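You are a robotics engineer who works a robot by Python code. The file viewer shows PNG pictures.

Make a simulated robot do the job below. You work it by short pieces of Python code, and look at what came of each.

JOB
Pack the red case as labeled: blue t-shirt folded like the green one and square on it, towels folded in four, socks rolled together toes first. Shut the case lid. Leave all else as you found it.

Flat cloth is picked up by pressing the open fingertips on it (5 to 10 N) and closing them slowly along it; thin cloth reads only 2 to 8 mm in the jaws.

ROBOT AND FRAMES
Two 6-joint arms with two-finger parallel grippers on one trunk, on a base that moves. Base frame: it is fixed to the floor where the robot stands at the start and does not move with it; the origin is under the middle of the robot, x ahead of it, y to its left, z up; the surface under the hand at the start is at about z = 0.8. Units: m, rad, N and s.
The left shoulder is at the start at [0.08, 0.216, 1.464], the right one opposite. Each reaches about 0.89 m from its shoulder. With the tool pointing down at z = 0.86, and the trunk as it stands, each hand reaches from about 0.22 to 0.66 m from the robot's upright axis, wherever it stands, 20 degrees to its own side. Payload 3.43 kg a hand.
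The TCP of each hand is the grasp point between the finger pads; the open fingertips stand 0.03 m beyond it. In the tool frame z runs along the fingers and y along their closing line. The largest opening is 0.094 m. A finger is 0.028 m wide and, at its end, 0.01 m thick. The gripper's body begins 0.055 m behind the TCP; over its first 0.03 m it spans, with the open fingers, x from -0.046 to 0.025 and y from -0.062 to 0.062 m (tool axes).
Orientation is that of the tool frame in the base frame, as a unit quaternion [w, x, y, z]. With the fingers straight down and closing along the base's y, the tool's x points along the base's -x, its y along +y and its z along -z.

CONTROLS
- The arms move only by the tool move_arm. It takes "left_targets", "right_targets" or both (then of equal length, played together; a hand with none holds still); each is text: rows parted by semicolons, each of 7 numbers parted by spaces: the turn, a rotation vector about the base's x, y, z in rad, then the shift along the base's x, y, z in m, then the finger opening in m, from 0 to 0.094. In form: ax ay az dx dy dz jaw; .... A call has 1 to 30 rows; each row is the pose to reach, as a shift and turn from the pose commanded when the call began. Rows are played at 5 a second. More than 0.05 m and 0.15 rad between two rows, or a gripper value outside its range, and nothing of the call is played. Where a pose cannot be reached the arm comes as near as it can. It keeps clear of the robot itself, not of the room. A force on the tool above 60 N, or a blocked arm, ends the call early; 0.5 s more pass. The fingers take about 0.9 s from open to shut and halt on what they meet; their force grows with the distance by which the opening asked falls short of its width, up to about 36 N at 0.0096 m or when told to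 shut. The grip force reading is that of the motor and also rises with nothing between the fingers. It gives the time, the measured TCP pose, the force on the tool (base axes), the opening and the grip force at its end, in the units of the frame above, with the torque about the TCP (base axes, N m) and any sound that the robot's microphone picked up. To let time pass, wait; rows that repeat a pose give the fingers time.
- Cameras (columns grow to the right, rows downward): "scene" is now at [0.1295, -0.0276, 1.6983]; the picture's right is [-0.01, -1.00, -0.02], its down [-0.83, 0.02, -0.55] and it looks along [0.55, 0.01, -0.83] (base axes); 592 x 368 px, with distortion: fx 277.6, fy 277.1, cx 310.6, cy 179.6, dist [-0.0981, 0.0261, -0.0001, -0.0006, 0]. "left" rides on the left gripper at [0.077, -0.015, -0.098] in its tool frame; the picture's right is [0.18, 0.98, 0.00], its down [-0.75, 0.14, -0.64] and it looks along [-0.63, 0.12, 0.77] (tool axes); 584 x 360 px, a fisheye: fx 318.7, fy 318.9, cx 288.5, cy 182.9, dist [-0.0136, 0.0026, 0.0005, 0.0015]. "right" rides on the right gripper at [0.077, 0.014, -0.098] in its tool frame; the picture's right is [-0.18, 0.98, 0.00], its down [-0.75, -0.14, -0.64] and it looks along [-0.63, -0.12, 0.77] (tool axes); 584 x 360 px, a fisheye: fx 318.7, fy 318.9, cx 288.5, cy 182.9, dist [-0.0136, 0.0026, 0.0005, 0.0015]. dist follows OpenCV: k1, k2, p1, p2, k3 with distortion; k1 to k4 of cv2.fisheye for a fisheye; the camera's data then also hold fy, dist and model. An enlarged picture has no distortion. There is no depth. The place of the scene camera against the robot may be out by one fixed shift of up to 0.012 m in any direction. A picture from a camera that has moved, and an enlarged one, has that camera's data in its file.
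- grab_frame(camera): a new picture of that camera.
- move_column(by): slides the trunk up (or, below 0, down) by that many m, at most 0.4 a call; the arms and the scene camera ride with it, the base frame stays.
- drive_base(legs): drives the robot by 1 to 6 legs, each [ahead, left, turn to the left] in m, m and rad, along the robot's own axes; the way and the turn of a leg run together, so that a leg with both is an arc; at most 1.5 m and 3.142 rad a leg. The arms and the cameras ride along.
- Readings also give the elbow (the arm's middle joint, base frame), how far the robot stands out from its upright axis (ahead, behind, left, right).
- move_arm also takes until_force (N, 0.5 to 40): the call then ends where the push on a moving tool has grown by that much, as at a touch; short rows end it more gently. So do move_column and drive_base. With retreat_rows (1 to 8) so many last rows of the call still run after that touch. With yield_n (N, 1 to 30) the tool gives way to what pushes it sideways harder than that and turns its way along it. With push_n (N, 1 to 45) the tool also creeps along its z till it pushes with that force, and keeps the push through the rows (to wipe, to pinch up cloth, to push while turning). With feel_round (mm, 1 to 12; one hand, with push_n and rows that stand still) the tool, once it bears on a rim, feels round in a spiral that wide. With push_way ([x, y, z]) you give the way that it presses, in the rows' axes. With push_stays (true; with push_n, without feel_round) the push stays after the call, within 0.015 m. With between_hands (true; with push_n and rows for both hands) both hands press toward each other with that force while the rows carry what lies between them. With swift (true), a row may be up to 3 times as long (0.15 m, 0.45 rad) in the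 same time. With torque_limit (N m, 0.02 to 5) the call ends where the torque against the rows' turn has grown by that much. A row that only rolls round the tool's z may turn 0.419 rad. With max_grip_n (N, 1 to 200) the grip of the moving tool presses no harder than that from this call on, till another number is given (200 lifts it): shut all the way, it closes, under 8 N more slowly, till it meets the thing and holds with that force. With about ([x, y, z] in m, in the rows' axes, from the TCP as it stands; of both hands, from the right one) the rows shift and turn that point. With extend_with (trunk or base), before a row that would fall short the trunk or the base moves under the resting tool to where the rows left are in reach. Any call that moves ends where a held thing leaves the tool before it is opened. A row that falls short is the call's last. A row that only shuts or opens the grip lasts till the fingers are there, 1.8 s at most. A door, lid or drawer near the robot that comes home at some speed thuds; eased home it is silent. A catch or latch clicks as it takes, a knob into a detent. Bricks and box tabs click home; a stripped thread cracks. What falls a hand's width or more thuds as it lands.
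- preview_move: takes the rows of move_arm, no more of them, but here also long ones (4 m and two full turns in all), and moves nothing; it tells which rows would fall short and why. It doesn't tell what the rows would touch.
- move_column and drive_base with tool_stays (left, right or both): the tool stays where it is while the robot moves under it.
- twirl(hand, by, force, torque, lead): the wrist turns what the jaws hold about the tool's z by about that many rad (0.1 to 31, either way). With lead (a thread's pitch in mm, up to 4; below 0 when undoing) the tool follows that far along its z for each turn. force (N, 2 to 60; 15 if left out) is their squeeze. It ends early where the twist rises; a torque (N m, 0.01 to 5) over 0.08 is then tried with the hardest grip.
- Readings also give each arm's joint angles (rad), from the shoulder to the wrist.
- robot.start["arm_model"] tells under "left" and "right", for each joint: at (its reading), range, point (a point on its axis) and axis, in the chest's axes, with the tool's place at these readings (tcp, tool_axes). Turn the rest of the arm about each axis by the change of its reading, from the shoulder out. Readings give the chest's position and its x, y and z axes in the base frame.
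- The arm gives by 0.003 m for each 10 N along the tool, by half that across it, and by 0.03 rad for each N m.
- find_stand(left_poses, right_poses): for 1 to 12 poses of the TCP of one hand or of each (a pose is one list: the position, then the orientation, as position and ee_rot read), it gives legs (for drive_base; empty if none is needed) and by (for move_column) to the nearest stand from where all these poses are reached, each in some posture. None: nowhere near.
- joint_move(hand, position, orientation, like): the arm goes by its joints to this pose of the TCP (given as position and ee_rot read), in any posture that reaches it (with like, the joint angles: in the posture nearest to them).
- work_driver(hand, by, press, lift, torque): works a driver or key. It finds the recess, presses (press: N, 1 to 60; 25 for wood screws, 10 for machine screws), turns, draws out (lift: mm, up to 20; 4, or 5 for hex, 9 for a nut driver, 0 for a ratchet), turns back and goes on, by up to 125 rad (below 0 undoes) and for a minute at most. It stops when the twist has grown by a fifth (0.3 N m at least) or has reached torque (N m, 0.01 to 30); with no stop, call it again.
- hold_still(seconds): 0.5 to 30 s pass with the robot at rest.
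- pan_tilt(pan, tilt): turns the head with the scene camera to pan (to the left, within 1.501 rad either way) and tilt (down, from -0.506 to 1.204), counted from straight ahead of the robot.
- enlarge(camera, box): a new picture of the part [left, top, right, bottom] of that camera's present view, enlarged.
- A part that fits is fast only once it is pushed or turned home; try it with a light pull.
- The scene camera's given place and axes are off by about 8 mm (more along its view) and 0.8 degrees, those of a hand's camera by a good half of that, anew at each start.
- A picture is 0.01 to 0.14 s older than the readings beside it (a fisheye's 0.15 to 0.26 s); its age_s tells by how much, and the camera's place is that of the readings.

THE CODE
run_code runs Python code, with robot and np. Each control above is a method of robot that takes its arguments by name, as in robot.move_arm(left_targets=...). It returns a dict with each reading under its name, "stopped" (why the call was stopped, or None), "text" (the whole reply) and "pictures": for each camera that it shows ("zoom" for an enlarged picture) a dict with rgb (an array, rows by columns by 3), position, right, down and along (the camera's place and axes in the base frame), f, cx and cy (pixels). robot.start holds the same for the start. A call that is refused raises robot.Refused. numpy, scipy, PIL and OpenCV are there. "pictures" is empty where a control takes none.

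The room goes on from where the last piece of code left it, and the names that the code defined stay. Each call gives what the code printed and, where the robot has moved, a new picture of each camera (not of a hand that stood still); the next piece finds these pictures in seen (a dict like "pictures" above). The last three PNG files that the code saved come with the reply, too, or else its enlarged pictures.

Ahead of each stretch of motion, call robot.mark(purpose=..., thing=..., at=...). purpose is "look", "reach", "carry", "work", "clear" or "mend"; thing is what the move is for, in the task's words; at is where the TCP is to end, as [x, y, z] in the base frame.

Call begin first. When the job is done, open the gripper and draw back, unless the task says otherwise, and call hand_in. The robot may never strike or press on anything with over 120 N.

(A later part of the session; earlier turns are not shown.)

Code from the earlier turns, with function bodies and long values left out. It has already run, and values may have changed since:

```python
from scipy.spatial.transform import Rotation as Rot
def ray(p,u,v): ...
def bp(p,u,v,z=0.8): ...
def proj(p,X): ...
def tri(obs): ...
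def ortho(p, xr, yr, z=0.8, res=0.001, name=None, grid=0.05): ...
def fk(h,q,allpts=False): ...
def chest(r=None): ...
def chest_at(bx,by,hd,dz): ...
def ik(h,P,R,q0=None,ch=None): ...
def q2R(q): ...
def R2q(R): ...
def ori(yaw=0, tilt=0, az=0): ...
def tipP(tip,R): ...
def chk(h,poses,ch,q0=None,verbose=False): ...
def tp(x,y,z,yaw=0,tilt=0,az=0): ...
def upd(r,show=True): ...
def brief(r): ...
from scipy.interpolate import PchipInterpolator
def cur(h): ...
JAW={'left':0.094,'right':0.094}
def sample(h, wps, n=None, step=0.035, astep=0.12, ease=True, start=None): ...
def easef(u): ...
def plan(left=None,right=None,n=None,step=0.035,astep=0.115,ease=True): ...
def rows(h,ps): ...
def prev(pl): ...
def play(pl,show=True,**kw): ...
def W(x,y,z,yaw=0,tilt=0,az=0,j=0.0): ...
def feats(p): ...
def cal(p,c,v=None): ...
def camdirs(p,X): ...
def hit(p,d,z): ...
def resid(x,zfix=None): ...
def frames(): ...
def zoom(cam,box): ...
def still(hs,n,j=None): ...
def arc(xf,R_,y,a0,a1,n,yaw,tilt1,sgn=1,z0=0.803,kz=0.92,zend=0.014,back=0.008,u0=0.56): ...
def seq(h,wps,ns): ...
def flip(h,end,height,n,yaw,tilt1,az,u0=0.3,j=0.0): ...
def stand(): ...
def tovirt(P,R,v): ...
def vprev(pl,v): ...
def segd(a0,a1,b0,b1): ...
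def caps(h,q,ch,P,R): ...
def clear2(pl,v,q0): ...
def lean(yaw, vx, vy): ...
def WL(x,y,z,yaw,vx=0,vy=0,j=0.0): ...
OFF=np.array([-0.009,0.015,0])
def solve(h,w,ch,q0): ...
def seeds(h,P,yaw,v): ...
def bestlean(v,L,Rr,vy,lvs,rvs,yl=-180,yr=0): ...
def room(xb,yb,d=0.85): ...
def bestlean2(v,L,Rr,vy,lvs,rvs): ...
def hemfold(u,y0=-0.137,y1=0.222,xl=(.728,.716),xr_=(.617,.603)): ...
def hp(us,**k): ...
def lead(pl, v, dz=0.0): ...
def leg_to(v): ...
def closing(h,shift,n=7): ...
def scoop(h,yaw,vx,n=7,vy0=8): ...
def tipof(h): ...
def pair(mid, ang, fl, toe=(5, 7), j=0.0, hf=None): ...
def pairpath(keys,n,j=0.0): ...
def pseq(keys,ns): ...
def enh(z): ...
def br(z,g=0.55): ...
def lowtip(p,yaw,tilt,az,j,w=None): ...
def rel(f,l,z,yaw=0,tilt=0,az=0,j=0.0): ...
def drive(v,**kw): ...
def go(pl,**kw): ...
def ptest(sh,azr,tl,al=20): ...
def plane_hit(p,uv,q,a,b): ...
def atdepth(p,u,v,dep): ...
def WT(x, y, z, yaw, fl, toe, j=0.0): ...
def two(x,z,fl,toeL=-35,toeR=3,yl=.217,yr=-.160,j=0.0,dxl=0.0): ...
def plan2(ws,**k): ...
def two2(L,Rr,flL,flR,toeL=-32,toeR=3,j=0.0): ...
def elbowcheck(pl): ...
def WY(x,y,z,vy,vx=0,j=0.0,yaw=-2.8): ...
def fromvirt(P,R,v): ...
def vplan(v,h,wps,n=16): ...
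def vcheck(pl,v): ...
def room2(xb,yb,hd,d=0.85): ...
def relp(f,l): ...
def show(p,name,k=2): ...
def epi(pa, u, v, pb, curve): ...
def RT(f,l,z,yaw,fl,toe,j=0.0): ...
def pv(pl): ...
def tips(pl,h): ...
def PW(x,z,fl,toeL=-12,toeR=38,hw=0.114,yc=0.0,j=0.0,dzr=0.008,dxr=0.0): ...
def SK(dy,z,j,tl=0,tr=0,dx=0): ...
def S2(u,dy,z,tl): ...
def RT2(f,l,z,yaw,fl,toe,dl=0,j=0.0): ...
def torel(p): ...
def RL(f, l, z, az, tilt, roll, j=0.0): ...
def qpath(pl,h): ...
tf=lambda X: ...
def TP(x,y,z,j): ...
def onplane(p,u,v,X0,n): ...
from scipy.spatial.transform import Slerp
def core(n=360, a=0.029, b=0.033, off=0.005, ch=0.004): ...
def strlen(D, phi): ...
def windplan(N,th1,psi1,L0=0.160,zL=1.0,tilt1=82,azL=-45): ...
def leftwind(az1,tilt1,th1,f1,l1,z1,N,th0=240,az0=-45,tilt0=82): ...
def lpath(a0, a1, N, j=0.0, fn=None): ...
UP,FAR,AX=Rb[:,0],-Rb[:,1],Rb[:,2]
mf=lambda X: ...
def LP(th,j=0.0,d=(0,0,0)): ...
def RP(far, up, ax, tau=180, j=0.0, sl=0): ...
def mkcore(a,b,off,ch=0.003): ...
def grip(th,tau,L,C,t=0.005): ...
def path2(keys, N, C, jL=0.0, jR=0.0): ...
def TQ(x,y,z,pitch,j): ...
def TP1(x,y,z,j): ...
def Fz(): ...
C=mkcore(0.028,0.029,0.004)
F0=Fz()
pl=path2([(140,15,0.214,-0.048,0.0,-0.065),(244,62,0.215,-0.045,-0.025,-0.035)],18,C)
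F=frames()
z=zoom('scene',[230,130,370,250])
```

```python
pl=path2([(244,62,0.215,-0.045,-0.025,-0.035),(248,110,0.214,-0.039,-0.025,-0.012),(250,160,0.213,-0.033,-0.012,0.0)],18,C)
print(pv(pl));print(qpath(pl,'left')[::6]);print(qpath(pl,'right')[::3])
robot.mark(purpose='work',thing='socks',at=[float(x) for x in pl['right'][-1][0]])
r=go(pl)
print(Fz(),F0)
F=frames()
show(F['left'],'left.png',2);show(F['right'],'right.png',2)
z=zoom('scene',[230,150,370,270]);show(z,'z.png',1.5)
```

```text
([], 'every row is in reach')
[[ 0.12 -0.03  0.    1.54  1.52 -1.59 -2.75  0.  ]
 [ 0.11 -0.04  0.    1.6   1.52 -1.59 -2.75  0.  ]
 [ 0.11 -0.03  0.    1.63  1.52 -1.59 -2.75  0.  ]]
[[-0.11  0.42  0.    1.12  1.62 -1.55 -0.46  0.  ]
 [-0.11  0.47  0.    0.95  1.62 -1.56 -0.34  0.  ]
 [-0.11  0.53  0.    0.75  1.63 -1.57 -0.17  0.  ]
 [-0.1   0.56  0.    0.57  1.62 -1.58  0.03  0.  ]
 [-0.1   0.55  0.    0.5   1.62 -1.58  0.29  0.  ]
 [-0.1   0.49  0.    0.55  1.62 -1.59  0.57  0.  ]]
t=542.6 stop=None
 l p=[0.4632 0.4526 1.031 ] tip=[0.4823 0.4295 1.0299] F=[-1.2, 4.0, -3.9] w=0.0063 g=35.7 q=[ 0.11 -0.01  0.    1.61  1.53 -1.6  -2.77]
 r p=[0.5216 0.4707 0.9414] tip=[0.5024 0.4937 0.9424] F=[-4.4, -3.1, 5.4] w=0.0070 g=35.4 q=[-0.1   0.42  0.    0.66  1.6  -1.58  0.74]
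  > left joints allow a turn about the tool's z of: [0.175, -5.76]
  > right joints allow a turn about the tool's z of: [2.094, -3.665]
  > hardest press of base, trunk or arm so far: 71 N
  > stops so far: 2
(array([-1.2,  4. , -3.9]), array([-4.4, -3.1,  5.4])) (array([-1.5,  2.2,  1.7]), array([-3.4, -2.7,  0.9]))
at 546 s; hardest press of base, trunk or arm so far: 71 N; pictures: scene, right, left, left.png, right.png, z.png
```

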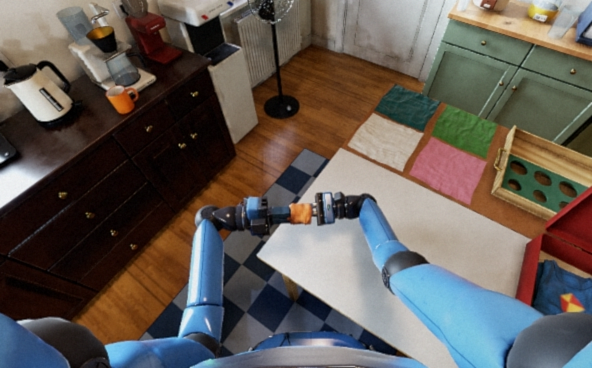

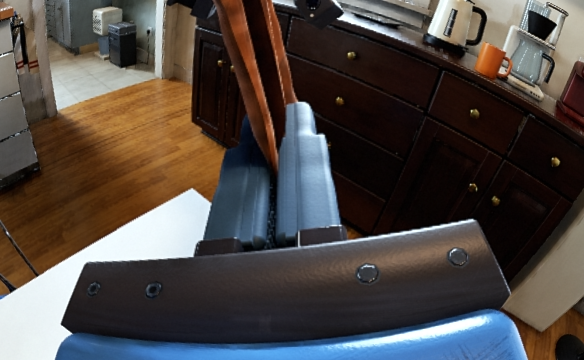

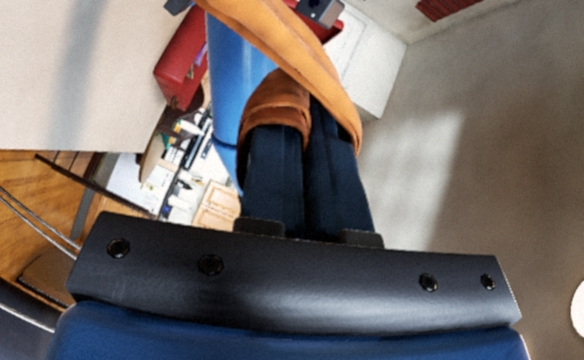

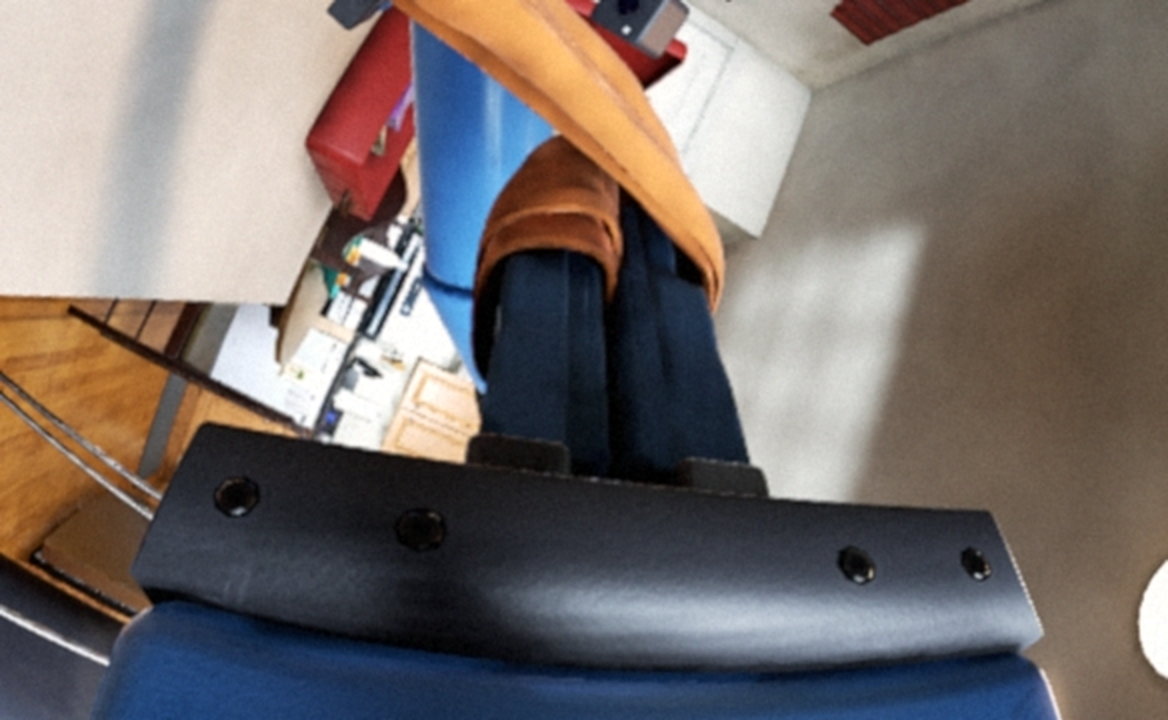

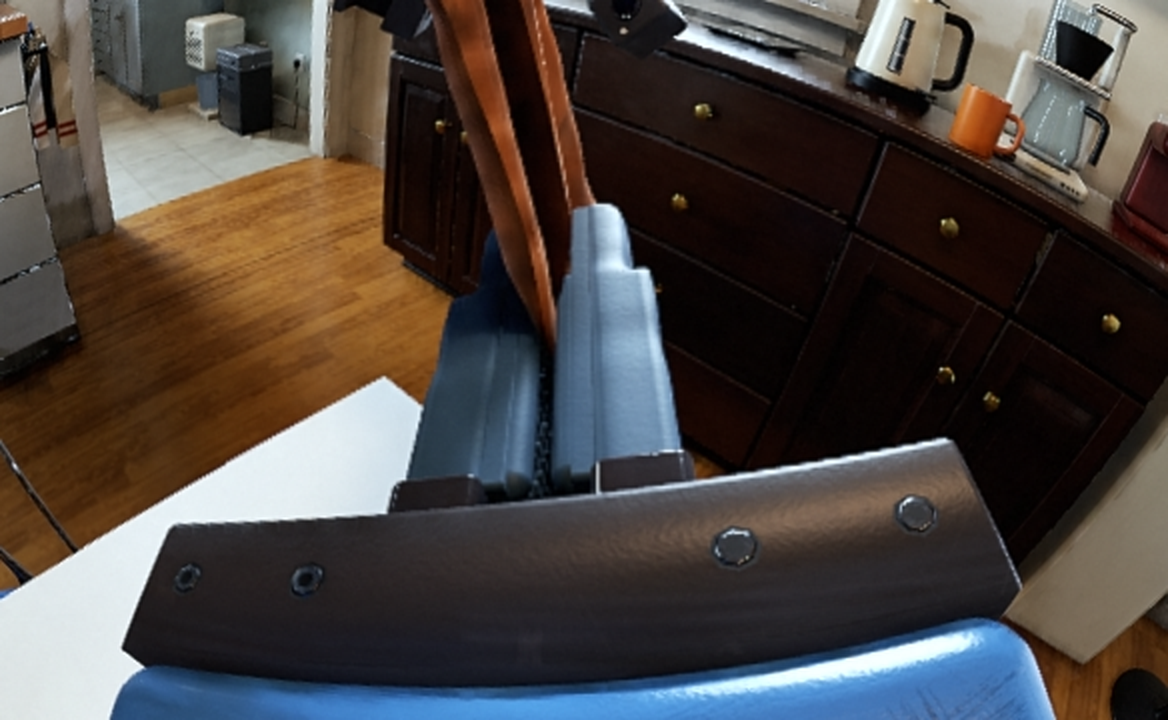

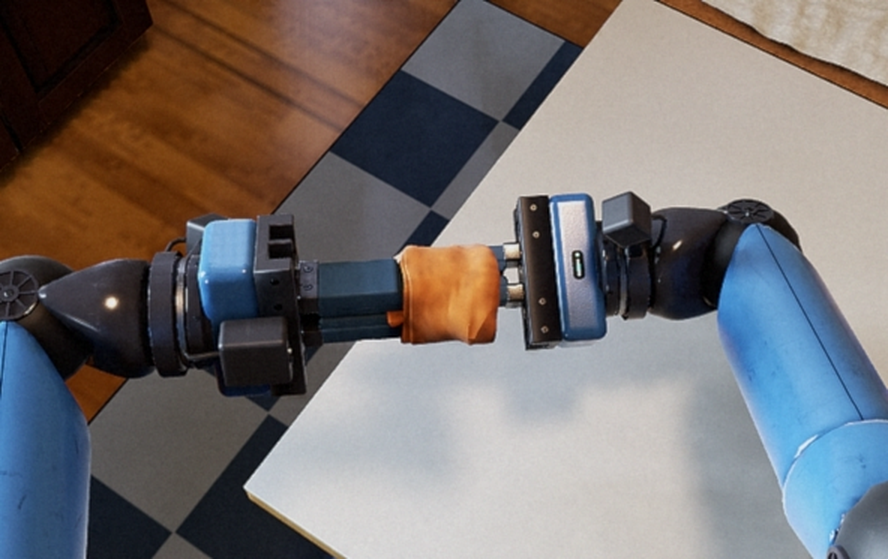

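```python
def ikw(h,pose,q0):
    s=stand();c,n=np.cos(s[2]),np.sin(s[2]);off=np.array([c*OFF[0]-n*OFF[1],n*OFF[0]+c*OFF[1],0])
    return ik(h,pose[0]+off,pose[1],q0)
def frame(f,l,z,az,tilt):
    P,R,_=RL(f,l,z,az,tilt,0);T=P+0.03*R[:,2];return T,R[:,0],-R[:,1],R[:,2]   # tip, up, far, axis
T_,U_,F_,A_=frame(0.46,0.025,1.03,-85,88);print(U_-UP,F_-FAR)
def RR(fr,far,up,ax,lean,side,j):
    # right tool radial; lean>0: palm toward near side; side=+1: camera toward the free end
    T,U,Fa,A=fr;a=np.radians(lean);u=U*np.cos(a)-Fa*np.sin(a);fa=Fa*np.cos(a)+U*np.sin(a)
    z=-u;x=A*side;R=np.c_[x,np.cross(z,x),z]
    return (tipP(T+fa*far+u*up+A*ax,R),R,j)
def segd(a,b,c,d):
    s=np.linspace(0,1,12)[:,None];X=a+(b-a)*s;Y=c+(d-c)*s
    return np.min(np.linalg.norm(X[:,None]-Y[None],axis=2))
def links(h,q):
    P,R,p=fk(h,q,True);return [(p[1],p[3]),(p[3],p[5]),(p[5],P-0.075*R[:,2])]
def armgap(ql,qr): return min(segd(*a,*b) for a in links('left',ql) for b in links('right',qr))
res=[]
for f in (0.52,0.56,0.60):
  for l in (-0.02,-0.08,-0.14):
    for z in (0.98,1.05):
      for az in (-10,-20):
        for tilt in (90,98):
            ql,e,m=ikw('left',RL(f,l,z,az,tilt,400),[-0.8,0,0,1.4,-1.8,-0.5,-2])
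            if e>0.002: continue
            thmax=400+np.degrees(ql[6]+2.9)
            el=fk('left',ql,True)[2][3];ed=np.hypot(max(el[0]-0.015,0),el[1])
            fr=frame(f,l,z,az,tilt);o=[]
            for side in (1,-1):
                best=None
                for q7 in (-2.3,0,2.3):
                    qr,e2,m2=ikw('right',RR(fr,0,-0.012,0,0,side,0),[0.3,-0.4,0,1.6,0,-1.8,q7])
                    if best is None or e2<best[1]-1e-4: best=(qr,e2,m2)
                o.append((np.round(best[0],2).tolist(),round(best[1],3),round(armgap(ql,best[0]),3)))
            if o[0][1]<0.002 or o[1][1]<0.002: print(f,l,z,az,tilt,np.round(ql,2).tolist(),round(thmax),round(ed,3),o[0],o[1][1:])
```

```text
[0. 0. 0.] [0. 0. 0.]
0.52 -0.02 0.98 -10 90 [-0.75, -0.15, 0.0, 1.57, -1.78, -0.59, -2.02] 450 0.249 ([-0.4, 0.4, 0.0, 1.57, 0.02, -1.97, -2.56], 0.0, np.float64(0.14)) (0.0, np.float64(0.14))
0.52 -0.02 0.98 -10 98 [-0.75, -0.12, 0.0, 1.43, -2.13, -0.69, -1.68] 470 0.242 ([-0.44, 0.33, 0.0, 1.67, -0.07, -1.89, -2.55], 0.0, np.float64(0.14)) (0.0, np.float64(0.14))
0.52 -0.02 0.98 -20 90 [-0.62, -0.2, 0.0, 1.61, -2.04, -0.31, -1.79] 464 0.255 ([-0.4, 0.4, 0.0, 1.57, 0.02, -1.97, -2.38], 0.0, np.float64(0.14)) (0.0, np.float64(0.14))
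0.52 -0.02 0.98 -20 98 [-0.62, -0.17, 0.0, 1.48, -2.52, -0.47, -1.31] 491 0.249 ([-0.45, 0.34, 0.0, 1.66, -0.09, -1.9, -2.38], 0.0, np.float64(0.14)) (0.0, np.float64(0.14))
0.52 -0.08 0.98 -10 90 [-0.88, -0.03, 0.0, 1.44, -1.73, -0.72, -2.06] 448 0.225 ([-0.28, 0.35, 0.0, 1.65, 0.02, -2.0, -2.68], 0.0, np.float64(0.14)) (0.0, np.float64(0.14))
0.52 -0.08 0.98 -10 98 [-0.88, 0.0, 0.0, 1.3, -2.04, -0.8, -1.76] 465 0.218 ([-0.31, 0.28, 0.0, 1.75, -0.05, -1.91, -2.67], 0.0, np.float64(0.14)) (0.0, np.float64(0.14))
0.52 -0.08 0.98 -20 90 [-0.78, -0.09, 0.0, 1.51, -1.86, -0.45, -1.95] 454 0.238 ([-0.28, 0.35, 0.0, 1.65, 0.02, -2.0, -2.5], 0.0, np.float64(0.14)) (0.0, np.float64(0.14))
0.52 -0.08 0.98 -20 98 [-0.77, -0.06, 0.0, 1.37, -2.29, -0.57, -1.53] 478 0.231 ([-0.33, 0.28, 0.0, 1.74, -0.07, -1.92, -2.5], 0.0, np.float64(0.14)) (0.0, np.float64(0.14))
0.52 -0.14 0.98 -10 98 [-0.98, 0.15, 0.0, 1.11, -2.0, -0.9, -1.77] 464 0.19 ([-0.18, 0.24, 0.0, 1.8, -0.03, -1.92, -2.8], 0.0, np.float64(0.14)) (0.0, np.float64(0.14))
0.52 -0.14 0.98 -20 98 [-0.89, 0.07, 0.0, 1.22, -2.18, -0.68, -1.63] 473 0.207 ([-0.19, 0.24, 0.0, 1.8, -0.06, -1.92, -2.63], 0.0, np.float64(0.14)) (0.0, np.float64(0.14))
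0.56 -0.02 0.98 -10 90 [-0.67, -0.07, 0.0, 1.49, -1.83, -0.51, -1.99] 452 0.234 ([-0.37, 0.51, 0.0, 1.4, 0.02, -1.91, -2.59], 0.0, np.float64(0.14)) (0.0, np.float64(0.14))
0.56 -0.02 0.98 -10 98 [-0.66, -0.03, 0.0, 1.34, -2.22, -0.62, -1.6] 474 0.23 ([-0.41, 0.43, 0.0, 1.52, -0.06, -1.83, -2.58], 0.0, np.float64(0.14)) (0.0, np.float64(0.14))
0.56 -0.02 0.98 -20 90 [-0.54, -0.11, 0.0, 1.53, -2.18, -0.24, -1.66] 471 0.24 ([-0.37, 0.51, 0.0, 1.4, 0.02, -1.91, -2.41], 0.0, np.float64(0.14)) (0.0, np.float64(0.14))
0.56 -0.02 0.98 -20 98 [-0.54, -0.07, 0.0, 1.38, -2.67, -0.43, -1.17] 499 0.236 ([-0.41, 0.44, 0.0, 1.5, -0.08, -1.84, -2.4], 0.0, np.float64(0.14)) (0.0, np.float64(0.14))
0.56 -0.08 0.98 -10 90 [-0.8, 0.04, 0.0, 1.36, -1.78, -0.64, -2.01] 451 0.215 ([-0.26, 0.45, 0.0, 1.48, 0.02, -1.94, -2.7], 0.0, np.float64(0.14)) (0.0, np.float64(0.14))
0.56 -0.08 0.98 -10 98 [-0.79, 0.08, 0.0, 1.2, -2.12, -0.74, -1.68] 470 0.211 ([-0.29, 0.38, 0.0, 1.6, -0.05, -1.86, -2.69], 0.0, np.float64(0.14)) (0.0, np.float64(0.14))
0.56 -0.08 0.98 -20 90 [-0.69, -0.01, 0.0, 1.42, -1.95, -0.37, -1.87] 459 0.226 ([-0.26, 0.45, 0.0, 1.48, 0.02, -1.94, -2.53], 0.0, np.float64(0.14)) (0.0, np.float64(0.14))
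0.56 -0.08 0.98 -20 98 [-0.69, 0.03, 0.0, 1.27, -2.41, -0.52, -1.41] 485 0.222 ([-0.3, 0.38, 0.0, 1.59, -0.07, -1.87, -2.52], 0.0, np.float64(0.14)) (0.0, np.float64(0.14))
0.56 -0.14 0.98 -10 90 [-0.9, 0.18, 0.0, 1.18, -1.78, -0.75, -1.99] 452 0.193 ([-0.14, 0.42, 0.0, 1.54, 0.02, -1.96, -2.82], 0.0, np.float64(0.14)) (0.0, np.float64(0.14))
0.56 -0.14 0.98 -10 98 [-0.9, 0.23, 0.0, 1.01, -2.08, -0.85, -1.69] 469 0.19 ([-0.16, 0.34, 0.0, 1.65, -0.03, -1.87, -2.81], 0.0, np.float64(0.14)) (0.0, np.float64(0.14))
0.56 -0.14 0.98 -20 90 [-0.82, 0.11, 0.0, 1.28, -1.89, -0.49, -1.91] 457 0.207 ([-0.14, 0.42, 0.0, 1.54, 0.02, -1.96, -2.64], 0.0, np.float64(0.14)) (0.0, np.float64(0.14))
0.56 -0.14 0.98 -20 98 [-0.81, 0.15, 0.0, 1.11, -2.29, -0.63, -1.52] 479 0.204 ([-0.17, 0.35, 0.0, 1.65, -0.06, -1.88, -2.64], 0.0, np.float64(0.14)) (0.0, np.float64(0.14))
0.6 -0.02 0.98 -10 90 [-0.6, 0.02, 0.0, 1.39, -1.89, -0.45, -1.92] 456 0.227 ([-0.35, 0.62, 0.0, 1.2, 0.02, -1.83, -2.62], 0.0, np.float64(0.14)) (0.0, np.float64(0.14))
0.6 -0.02 0.98 -10 98 [-0.59, 0.06, 0.0, 1.23, -2.32, -0.58, -1.5] 480 0.225 ([-0.38, 0.54, 0.0, 1.34, -0.06, -1.76, -2.61], 0.0, np.float64(0.14)) (0.0, np.float64(0.14))
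0.6 -0.02 0.98 -20 90 [-0.48, -0.01, 0.0, 1.42, -2.38, -0.2, -1.46] 483 0.233 ([-0.35, 0.62, 0.0, 1.2, 0.02, -1.83, -2.44], 0.0, np.float64(0.14)) (0.0, np.float64(0.14))
0.6 -0.02 0.98 -20 98 [-0.48, 0.03, 0.0, 1.27, -2.82, -0.42, -1.03] 507 0.232 ([-0.38, 0.55, 0.0, 1.32, -0.08, -1.77, -2.43], 0.0, np.float64(0.14)) (0.0, np.float64(0.14))
0.6 -0.02 1.05 -10 90 [-0.6, -0.01, 0.0, 1.64, -1.41, -0.43, -2.46] 425 0.229 ([-0.34, 0.67, 0.0, 1.33, 0.02, -2.01, -2.62], 0.001, np.float64(0.14)) (0.001, np.float64(0.14))
0.6 -0.02 1.05 -10 98 [-0.59, 0.01, 0.0, 1.52, -1.96, -0.45, -1.91] 457 0.228 ([-0.37, 0.6, 0.0, 1.47, -0.06, -1.95, -2.62], 0.0, np.float64(0.14)) (0.0, np.float64(0.14))
0.6 -0.02 1.05 -20 90 [-0.48, -0.04, 0.0, 1.68, -1.04, -0.16, -2.82] 405 0.235 ([-0.34, 0.67, 0.0, 1.33, 0.02, -2.01, -2.44], 0.001, np.float64(0.14)) (0.001, np.float64(0.14))
0.6 -0.02 1.05 -20 98 [-0.48, -0.03, 0.0, 1.56, -2.46, -0.21, -1.4] 486 0.234 ([-0.38, 0.61, 0.0, 1.45, -0.08, -1.95, -2.45], 0.0, np.float64(0.14)) (0.0, np.float64(0.14))
0.6 -0.08 0.98 -10 90 [-0.72, 0.13, 0.0, 1.25, -1.85, -0.58, -1.95] 455 0.213 ([-0.24, 0.57, 0.0, 1.29, 0.02, -1.87, -2.72], 0.0, np.float64(0.14)) (0.0, np.float64(0.14))
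0.6 -0.08 0.98 -10 98 [-0.72, 0.18, 0.0, 1.08, -2.21, -0.7, -1.59] 475 0.212 ([-0.27, 0.48, 0.0, 1.43, -0.04, -1.79, -2.71], 0.0, np.float64(0.14)) (0.0, np.float64(0.14))
0.6 -0.08 0.98 -20 90 [-0.63, 0.08, 0.0, 1.31, -2.08, -0.32, -1.74] 466 0.222 ([-0.24, 0.57, 0.0, 1.29, 0.02, -1.87, -2.55], 0.0, np.float64(0.14)) (0.0, np.float64(0.14))
0.6 -0.08 0.98 -20 98 [-0.62, 0.12, 0.0, 1.15, -2.55, -0.5, -1.28] 493 0.221 ([-0.28, 0.49, 0.0, 1.42, -0.07, -1.8, -2.54], 0.0, np.float64(0.14)) (0.0, np.float64(0.14))
0.6 -0.08 1.05 -10 98 [-0.72, 0.11, 0.0, 1.4, -1.91, -0.58, -1.96] 454 0.214 ([-0.26, 0.55, 0.0, 1.55, -0.05, -1.98, -2.72], 0.0, np.float64(0.14)) (0.0, np.float64(0.14))
0.6 -0.08 1.05 -20 98 [-0.63, 0.06, 0.0, 1.45, -2.15, -0.33, -1.71] 468 0.223 ([-0.27, 0.55, 0.0, 1.54, -0.07, -1.98, -2.55], 0.0, np.float64(0.14)) (0.0, np.float64(0.14))
0.6 -0.14 0.98 -10 90 [-0.83, 0.27, 0.0, 1.06, -1.86, -0.69, -1.91] 457 0.198 ([-0.13, 0.53, 0.0, 1.35, 0.02, -1.89, -2.83], 0.0, np.float64(0.14)) (0.0, np.float64(0.14))
0.6 -0.14 0.98 -10 98 [-0.83, 0.33, 0.0, 0.86, -2.17, -0.82, -1.59] 475 0.199 ([-0.15, 0.45, 0.0, 1.49, -0.03, -1.81, -2.82], 0.0, np.float64(0.14)) (0.0, np.float64(0.14))
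0.6 -0.14 0.98 -20 90 [-0.74, 0.2, 0.0, 1.16, -2.01, -0.44, -1.8] 463 0.209 ([-0.13, 0.53, 0.0, 1.35, 0.02, -1.89, -2.66], 0.0, np.float64(0.14)) (0.0, np.float64(0.14))
0.6 -0.14 0.98 -20 98 [-0.74, 0.25, 0.0, 0.98, -2.42, -0.61, -1.39] 486 0.209 ([-0.16, 0.45, 0.0, 1.48, -0.05, -1.81, -2.65], 0.0, np.float64(0.14)) (0.0, np.float64(0.14))
0.6 -0.14 1.05 -10 98 [-0.83, 0.24, 0.0, 1.22, -1.91, -0.69, -1.95] 454 0.199 ([-0.15, 0.51, 0.0, 1.61, -0.03, -1.99, -2.83], 0.0, np.float64(0.14)) (0.0, np.float64(0.14))
0.6 -0.14 1.05 -20 98 [-0.74, 0.18, 0.0, 1.31, -2.06, -0.44, -1.8] 463 0.209 ([-0.16, 0.52, 0.0, 1.6, -0.06, -2.0, -2.66], 0.0, np.float64(0.14)) (0.0, np.float64(0.14))
at 546 s; hardest press of base, trunk or arm so far: 71 N; pictures: none, as the robot has not moved
```

```python
p1=path2([(250,160,0.213,-0.033,-0.012,0.0),(250,170,0.197,-0.027,-0.012,0.0)],5,C)
g=grip(250,170,0.197,C)[0]
rs=p1['right']+[RP(g[0]-0.012,g[1],-0.027,170,j) for j in (0.012,0.025,0.035)]+[RP(g[0]-0.012+0.006*easef((i+1)/7),g[1],-0.027+0.095*easef((i+1)/7),170,0.04) for i in range(7)]
pl={'right':rs}
print(pv(pl));print(qpath(pl,'right')[::4])
robot.mark(purpose='clear',thing='sock cuffs',at=[float(x) for x in rs[-1][0]])
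r=go(pl)
F=frames()
show(F['left'],'left.png',2);show(F['right'],'right.png',2)
z=zoom('scene',[250,170,350,250]);show(z,'z.png',1.5)
```

```text
([], 'every row is in reach')
[[-0.1   0.42  0.    0.66  1.62 -1.59  0.76  0.  ]
 [-0.09  0.32  0.    0.86  1.62 -1.59  1.01  0.  ]
 [-0.06  0.32  0.    0.85  1.61 -1.61  1.    0.  ]
 [ 0.08  0.37  0.    0.76  1.55 -1.74  0.96  0.  ]]
t=555.1 stop=None
 l p=[0.4634 0.4525 1.031 ] tip=[0.4826 0.4295 1.0299] F=[-2.2, 3.4, -0.9] w=0.0063 g=36.0 q=[ 0.11 -0.01  0.    1.61  1.54 -1.6  -2.77]
 r p=[0.5764 0.3838 0.9479] tip=[0.5573 0.4069 0.949 ] F=[-3.8, -2.7, 2.3] w=0.0400 g=0.0 q=[ 0.13  0.39  0.    0.75  1.51 -1.78  0.96]
  > right joints allow a turn about the tool's z of: [1.92, -3.84]
  > hardest press of base, trunk or arm so far: 71 N
  > stops so far: 2
at 558 s; hardest press of base, trunk or arm so far: 71 N; pictures: scene, right, left.png, right.png, z.png
```

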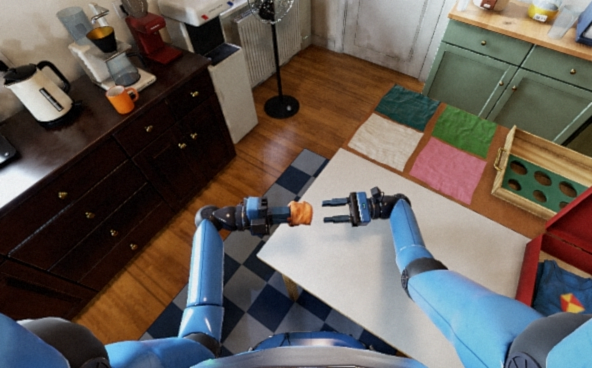

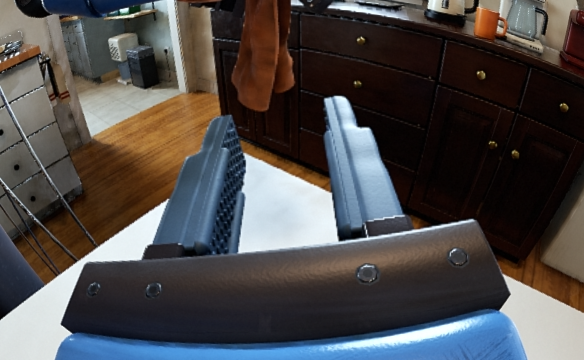

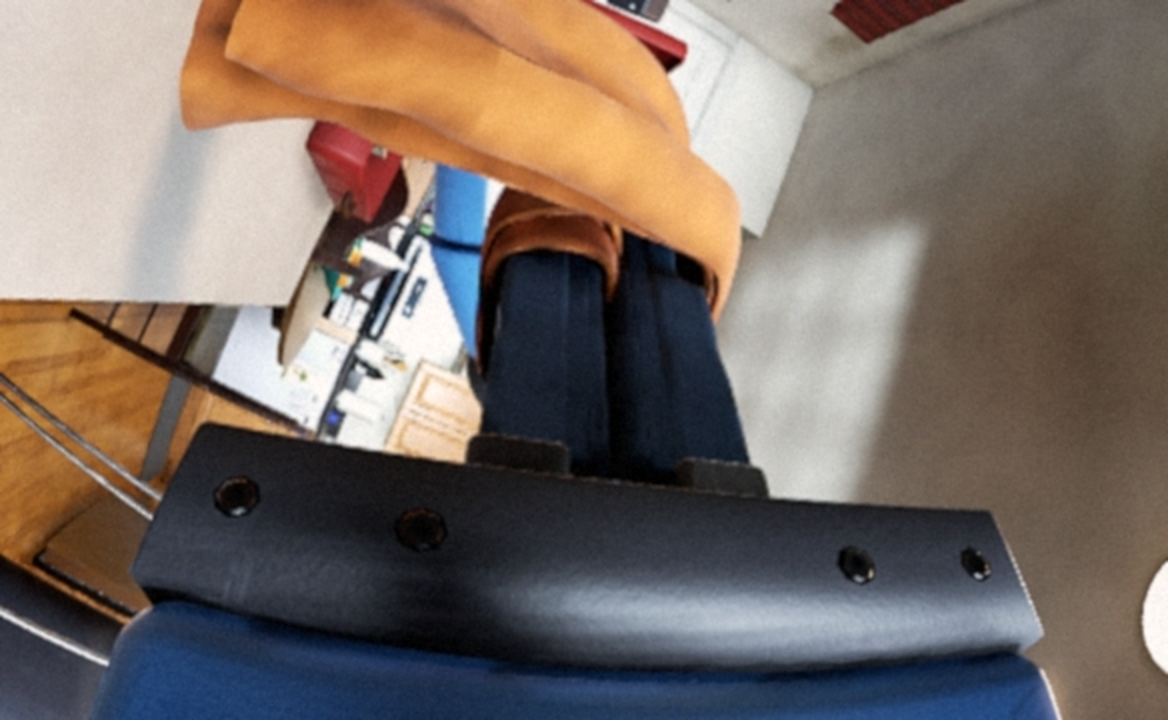

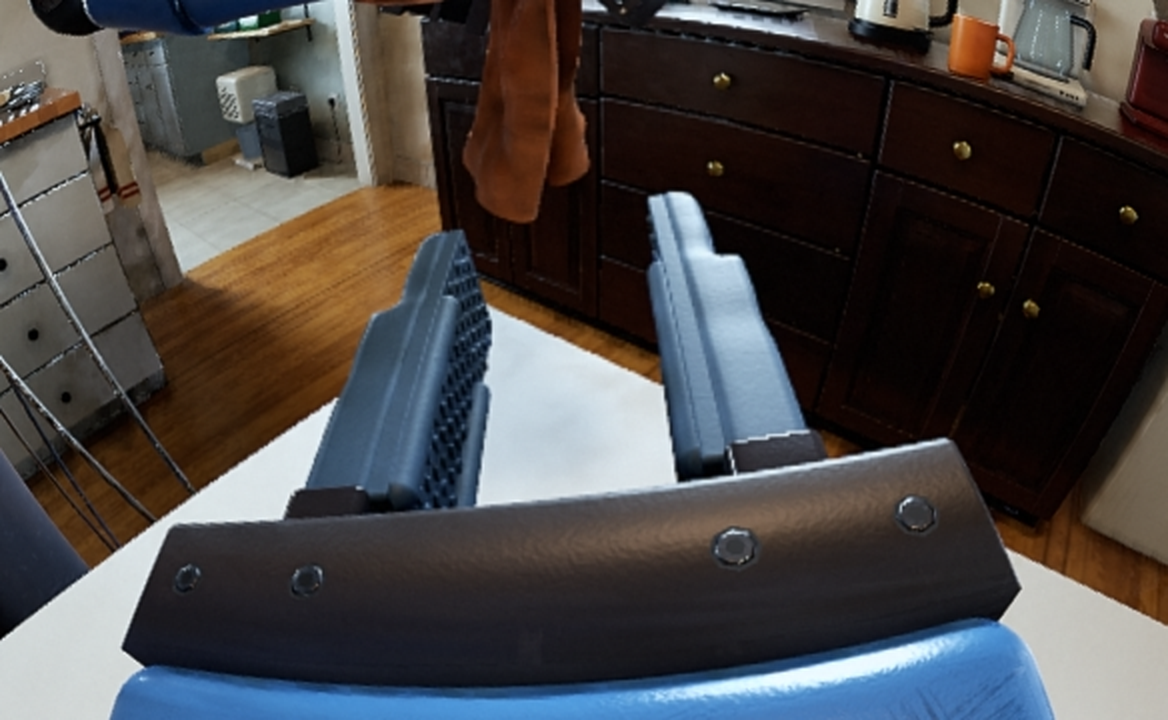

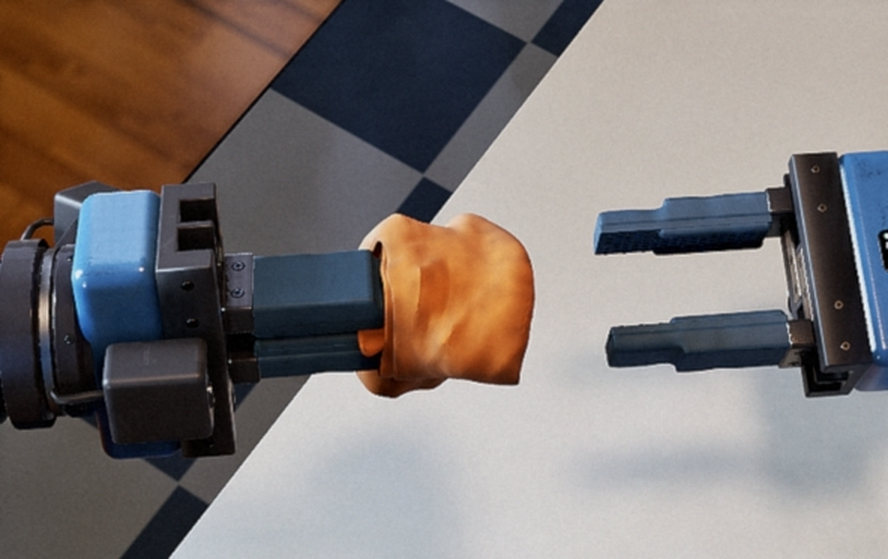

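```python
A1=(0.59,-0.03,0.975,-10,93)
FR=frame(*A1)
def lkeys(keys,N,ts=None,j=0.0):
    K=np.array(keys,float);f=PchipInterpolator(np.linspace(0,1,len(K)) if ts is None else ts,K)
    return [RL(*f(easef((i+1)/N)),j) for i in range(N)]
def rollpath(h,tipsrel,Rend,phi,N,jend,ts=None):
    P0,R0=cur(h);T=[tipof(h)]+[np.array([*relp(t[0],t[1]),t[2]]) for t in tipsrel]
    f=PchipInterpolator(np.linspace(0,1,len(T)) if ts is None else ts,np.array(T))
    Rm=Rend@Rot.from_rotvec([0,0,-phi]).as_matrix();sl=Slerp([0,1],Rot.from_matrix([R0,Rm]));out=[]
    for i in range(N):
        s=easef((i+1)/N);R=sl(s).as_matrix()@Rot.from_rotvec([0,0,phi*s]).as_matrix()
        out.append((tipP(f(s),R),R,JAW[h]+(jend-JAW[h])*s))
    return out
def steps(pl):
    o={}
    for h,ps in pl.items():
        q=[cur(h)]+[p[:2] for p in ps]
        o[h]=(round(max(np.linalg.norm(a[0]-b[0]) for a,b in zip(q,q[1:])),3),round(max(Rot.from_matrix(a[1]@b[1].T).magnitude() for a,b in zip(q,q[1:])),3))
    return o
print(torel(tipof('left')),torel(tipof('right')))
hov=RR(FR,0.004,0.06,-0.004,0,1,0.088);ht=torel(hov[0]+0.03*hov[1][:,2])
N=40
Lp=lkeys([(0.448,0.025,1.03,-85,88,250),(0.50,0.025,1.03,-60,82,250),(0.56,0.01,1.02,-27,71,250),(0.585,-0.015,0.995,-10,77,250),A1+(250,)],N,ts=[0,0.25,0.55,0.78,1])
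for phi in (np.radians(260),):
    Rp=rollpath('right',[(0.52,-0.13,0.99),(0.575,-0.13,1.035),ht],hov[1],phi,N,0.088)
    pl={'left':Lp,'right':Rp};print(steps(pl))
    ql=qpath(pl,'left');qr=qpath(pl,'right')
    for i in range(0,N,3): 
        Tl=tips(pl,'left')[i];zl=pl['left'][i][1][:,2];Tr=tips(pl,'right')[i];Rr=pl['right'][i][1]
        print(i,ql[i],qr[i],round(segd(Tl-0.1*zl,Tl+0.04*zl,Tr,Tr-0.2*Rr[:,2]),3),round(armgap(ql[i][:7],qr[i][:7]),3))
    print(ql[-1],qr[-1])
print(pv(pl))
```

```text
[0.4478 0.0235 1.0299] [ 0.4963 -0.0376  0.949 ]
{'left': (np.float64(0.007), 0.068), 'right': (np.float64(0.009), 0.105)}
0 [ 0.11 -0.02  0.    1.63  1.52 -1.57 -2.75  0.  ] [ 0.14  0.43  0.    0.68  1.49 -1.82  0.97  0.  ] 0.093 0.298
3 [ 0.11 -0.04  0.    1.67  1.49 -1.48 -2.72  0.  ] [ 0.17  0.52  0.    0.57  1.39 -1.9   1.07  0.  ] 0.091 0.317
6 [ 0.09 -0.08  0.    1.72  1.45 -1.36 -2.69  0.  ] [ 0.19  0.65  0.    0.41  1.25 -1.98  1.16  0.  ] 0.097 0.331
9 [ 0.05 -0.12  0.    1.79  1.39 -1.2  -2.63  0.  ] [ 0.19  0.8   0.    0.22  1.07 -2.01  1.25  0.  ] 0.109 0.337
12 [-0.01 -0.15  0.    1.85  1.27 -1.01 -2.52  0.  ] [ 0.18  0.92  0.    0.12  0.9  -2.01  1.41  0.  ] 0.124 0.34
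15 [-0.12 -0.17  0.    1.92  1.02 -0.79 -2.27  0.  ] [ 0.15  1.    0.    0.1   0.74 -2.01  1.64  0.  ] 0.132 0.329
18 [-0.26 -0.16  0.    1.94  0.58 -0.64 -1.83  0.  ] [ 0.1   1.1   0.    0.04  0.59 -1.97  1.87  0.  ] 0.136 0.305
21 [-0.38 -0.13  0.    1.92  0.12 -0.56 -1.36  0.  ] [ 0.05  1.17  0.    0.03  0.46 -1.93  2.13  0.01] 0.136 0.285
24 [-0.5  -0.09  0.    1.83 -0.41 -0.53 -0.81  0.  ] [-0.01  1.22  0.    0.03  0.35 -1.88  2.41  0.02] 0.13 0.263
27 [-0.59 -0.05  0.    1.71 -0.84 -0.54 -0.36  0.  ] [-0.08  1.24  0.    0.03  0.25 -1.82  2.68  0.03] 0.112 0.24
30 [-0.61 -0.03  0.    1.62 -1.09 -0.49 -0.11  0.  ] [-0.15  1.26  0.    0.03  0.17 -1.75  2.97  0.05] 0.089 0.23
33 [-0.62 -0.01  0.    1.52 -1.43 -0.45  0.23  0.  ] [-0.18  1.26  0.    0.03  0.16 -1.68  3.    0.08] 0.069 0.227
36 [-0.63  0.01  0.    1.42 -1.8  -0.47  0.6   0.  ] [-0.2   1.26  0.    0.03  0.19 -1.61  3.    0.12] 0.059 0.23
39 [-0.64  0.03  0.    1.32 -2.06 -0.53  0.87  0.  ] [-0.21  1.25  0.    0.03  0.24 -1.55  3.    0.15] 0.06 0.234
[-0.64  0.03  0.    1.32 -2.06 -0.53  0.87  0.  ] [-0.21  1.25  0.    0.03  0.24 -1.55  3.    0.15]
([], 'right hand would fall short: row 7, 8, 9, 10, 15, 16, 17, 18, 19, 20, 21, 22, 23, 24, 25, 26, 27, 28, 29, 30 (row 7: joint 5 at its end (1 is at the shoulder); short by 0.009 m and 0.087 rad; the last pose is in reach with the trunk moved by 0.05 m; with extend_with the robot looks for a place from which the rows are in reach)')
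at 560 s; hardest press of base, trunk or arm so far: 71 N; pictures: scene
```

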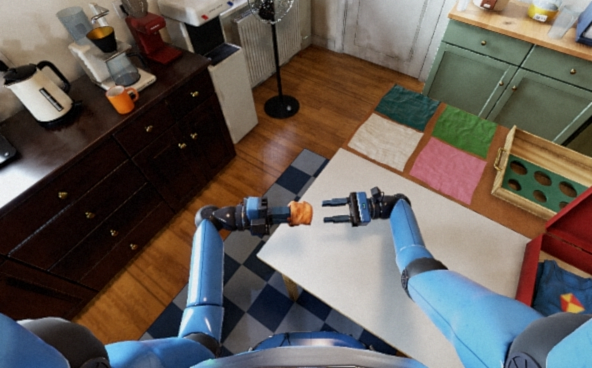

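```python
N=42
Lp=lkeys([(0.448,0.025,1.03,-85,88,250),(0.50,0.025,1.03,-60,82,250),(0.56,0.01,1.02,-27,71,250),(0.585,-0.015,0.995,-10,77,250),A1+(250,)],N,ts=[0,0.25,0.55,0.78,1])
Rp=rollpath('right',[(0.53,-0.13,0.965),(0.585,-0.13,1.01),ht],hov[1],-np.radians(255),N,0.088)
pl={'left':Lp,'right':Rp};print(steps(pl))
ql=qpath(pl,'left');qr=qpath(pl,'right')
for i in list(range(0,N,3))+[N-1]: 
    Tl=tips(pl,'left')[i];zl=pl['left'][i][1][:,2];Tr=tips(pl,'right')[i];Rr=pl['right'][i][1]
    print(i,ql[i],qr[i],round(segd(Tl-0.1*zl,Tl+0.04*zl,Tr,Tr-0.2*Rr[:,2]),3),round(armgap(ql[i][:7],qr[i][:7]),3),torel(Tr)-torel(Tl))
print(pv(pl))
```

```text
{'left': (np.float64(0.007), 0.065), 'right': (np.float64(0.009), 0.138)}
0 [ 0.11 -0.01  0.    1.63  1.52 -1.58 -2.75  0.  ] [ 0.14  0.39  0.    0.73  1.5  -1.79  0.91  0.  ] 0.094 0.297 [ 0.0465 -0.0679 -0.0809]
3 [ 0.11 -0.04  0.    1.66  1.49 -1.49 -2.73  0.  ] [ 0.18  0.37  0.    0.84  1.43 -1.8   0.76  0.  ] 0.097 0.311 [ 0.0401 -0.0865 -0.0801]
6 [ 0.09 -0.07  0.    1.72  1.46 -1.38 -2.69  0.  ] [ 0.22  0.35  0.    0.95  1.35 -1.81  0.57  0.  ] 0.104 0.325 [ 0.0325 -0.1077 -0.078 ]
9 [ 0.06 -0.11  0.    1.78  1.4  -1.23 -2.64  0.  ] [ 0.26  0.34  0.    1.06  1.26 -1.83  0.33  0.  ] 0.116 0.34 [ 0.0247 -0.1286 -0.0744]
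12 [ 0.01 -0.14  0.    1.84  1.3  -1.06 -2.55  0.  ] [ 0.27  0.34  0.    1.17  1.16 -1.84  0.05  0.  ] 0.129 0.343 [ 0.0175 -0.1459 -0.0694]
15 [-0.09 -0.17  0.    1.9   1.1  -0.85 -2.35  0.  ] [ 0.26  0.35  0.    1.26  1.04 -1.85 -0.25  0.  ] 0.137 0.332 [ 0.0107 -0.1543 -0.0619]
18 [-0.22 -0.17  0.    1.94  0.73 -0.67 -1.98  0.  ] [ 0.23  0.38  0.    1.34  0.93 -1.86 -0.56  0.  ] 0.138 0.312 [ 0.0077 -0.1551 -0.0481]
21 [-0.34 -0.14  0.    1.93  0.27 -0.59 -1.51  0.  ] [ 0.18  0.42  0.    1.41  0.8  -1.88 -0.88  0.  ] 0.135 0.287 [ 0.0088 -0.1501 -0.0298]
24 [-0.45 -0.11  0.    1.87 -0.19 -0.53 -1.04  0.  ] [ 0.12  0.45  0.    1.45  0.66 -1.9  -1.21  0.  ] 0.127 0.259 [ 0.0105 -0.1382 -0.0099]
27 [-0.56 -0.07  0.    1.76 -0.68 -0.53 -0.53  0.  ] [ 0.04  0.48  0.    1.5   0.52 -1.93 -1.53  0.  ] 0.115 0.228 [ 0.008  -0.1179  0.0096]
30 [-0.6  -0.04  0.    1.66 -0.97 -0.52 -0.23  0.  ] [-0.05  0.5   0.    1.53  0.38 -1.95 -1.83  0.  ] 0.094 0.207 [ 0.0057 -0.0918  0.026 ]
33 [-0.62 -0.02  0.    1.58 -1.23 -0.47  0.04  0.  ] [-0.14  0.52  0.    1.53  0.25 -1.98 -2.1   0.  ] 0.074 0.186 [ 0.0035 -0.0632  0.0387]
36 [-0.63 -0.01  0.    1.48 -1.59 -0.45  0.39  0.  ] [-0.24  0.55  0.    1.52  0.13 -2.   -2.33  0.  ] 0.06 0.187 [-0.0001 -0.0344  0.0487]
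39 [-0.63  0.01  0.    1.38 -1.91 -0.49  0.71  0.  ] [-0.32  0.57  0.    1.49  0.04 -2.01 -2.52  0.  ] 0.057 0.187 [-0.004  -0.0088  0.0561]
41 [-0.64  0.03  0.    1.32 -2.06 -0.53  0.87  0.  ] [-0.36  0.59  0.    1.47 -0.01 -2.01 -2.61  0.  ] 0.06 0.193 [-0.0063  0.0052  0.0597]
([], 'right hand would fall short: row 21, 22, 23, 24, 25, 26, 27, 28, 29, 30 (row 21: joint 5 at its end (1 is at the shoulder); short by 0.013 m and 5.794 rad; the last pose is in reach with the trunk moved by 0.05 m; with extend_with the robot looks for a place from which the rows are in reach)')
at 560 s; hardest press of base, trunk or arm so far: 71 N; pictures: scene
```

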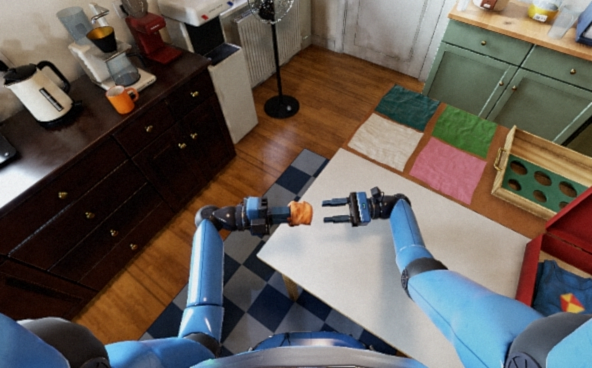

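```python
A1=(0.59,-0.03,0.962,-10,94);FR=frame(*A1)
def leanf(pose,deg):
    P,R,j=pose;T=P+0.03*R[:,2];R2=R@Rot.from_rotvec([0,np.radians(deg),0]).as_matrix();return (tipP(T,R2),R2,j)
hov=leanf(RR(FR,0.004,0.06,-0.004,0,1,0.088),6);ht=torel(hov[0]+0.03*hov[1][:,2]);print(hov[1][:,2],ht)
Lp=lkeys([(0.448,0.025,1.03,-85,88,250),(0.50,0.025,1.03,-60,82,250),(0.56,0.01,1.015,-27,71,250),(0.585,-0.015,0.985,-10,77,250),A1+(250,)],N,ts=[0,0.25,0.55,0.78,1])
Rp=rollpath('right',[(0.53,-0.13,0.96),(0.585,-0.13,1.0),ht],hov[1],-np.radians(255),N,0.088)
pl={'left':Lp,'right':Rp};print(steps(pl))
ql=qpath(pl,'left');qr=qpath(pl,'right')
gaps=[segd(tips(pl,'left')[i]-0.1*Lp[i][1][:,2],tips(pl,'left')[i]+0.04*Lp[i][1][:,2],tips(pl,'right')[i],tips(pl,'right')[i]-0.2*Rp[i][1][:,2]) for i in range(N)]
print(np.round(gaps[::3],3),qr[:,5].min(),ql[:,5].max(),qr[-1],ql[-1],np.abs(np.diff(ql[:,4])).max())
half={h:p[:21] for h,p in pl.items()};print(pv(half))
assert qr[:,5].min()>-1.95 and 'every row' in pv(half)[1]
robot.mark(purpose='reach',thing='sock roll',at=[float(x) for x in hov[0]])
r=go(pl)
F=frames()
show(F['left'],'left.png',2);show(F['right'],'right.png',2)
z=zoom('scene',[250,120,390,240]);show(z,'z.png',1.5)
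```

```text
[ 0.1577  0.0726 -0.9848] [ 0.5826 -0.0246  1.0216]
{'left': (np.float64(0.007), 0.065), 'right': (np.float64(0.009), 0.141)}
[0.094 0.097 0.105 0.118 0.131 0.139 0.14  0.136 0.127 0.114 0.094 0.074 0.059 0.057] -1.92 -0.45 [-0.39  0.51  0.    1.56 -0.08 -1.92 -2.61  0.  ] [-0.63  0.05  0.    1.24 -2.17 -0.57  0.99  0.  ] 0.18000000000000002
([], 'every row is in reach')
NOT PLAYED: right hand would fall short: row 21, 22, 23, 24, 25, 26, 27, 28, 29, 30 (row 21: joint 5 at its end (1 is at the shoulder); short by 0.012 m and 5.533 rad; another posture of the arm reaches the last pose; with extend_with the robot looks for a place from which the rows are in reach)
Traceback (most recent call last):
  File "code217", line 15, in <module>
    r=go(pl)
  File "code86", line 15, in go
    r=_go(pl,**kw)
  File "code31", line 5, in go
    print('NOT PLAYED:',q['text']); raise RuntimeError('preview')
                                    ^^^^^^^^^^^^^^^^^^^^^^^^^^^^^
RuntimeError: preview
at 560 s; hardest press of base, trunk or arm so far: 71 N; pictures: scene
```

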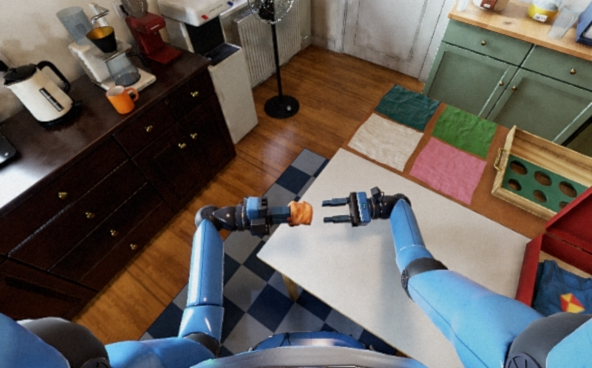

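```python
robot.mark(purpose='reach',thing='sock roll',at=[float(x) for x in hov[0]])
second={h:p[21:] for h,p in pl.items()}
r=play(half,show=False)
assert not r['stopped'],r['stopped']
t=robot.preview_move(**{h+'_targets':rows(h,ps) for h,ps in second.items()})['text']
print(t[:300])
if 'every row' in t: r=play(second)
F=frames()
show(F['left'],'left.png',2);show(F['right'],'right.png',2)
z=zoom('scene',[250,120,390,240]);show(z,'z.png',1.5)
```

```text
every row is in reach
t=569.4 stop=None
 l p=[0.6025 0.4537 0.9606] tip=[0.6296 0.4663 0.9625] F=[0.8, 2.3, -0.9] w=0.0063 g=36.0 q=[-0.64  0.05  0.    1.24 -2.17 -0.58  1.  ]
 r p=[0.6156 0.4647 1.0516] tip=[0.6201 0.4669 1.022 ] F=[-0.1, -1.9, 0.8] w=0.0877 g=0.1 q=[-0.4   0.51  0.    1.57 -0.1  -1.93 -2.61]
  > left joints allow a turn about the tool's z of: [4.014, -1.92]
  > right joints allow a turn about the tool's z of: [5.585, -0.349]
  > hardest press of base, trunk or arm so far: 71 N
  > stops so far: 2
at 570 s; hardest press of base, trunk or arm so far: 71 N; pictures: scene, right, left, left.png, right.png, z.png
```

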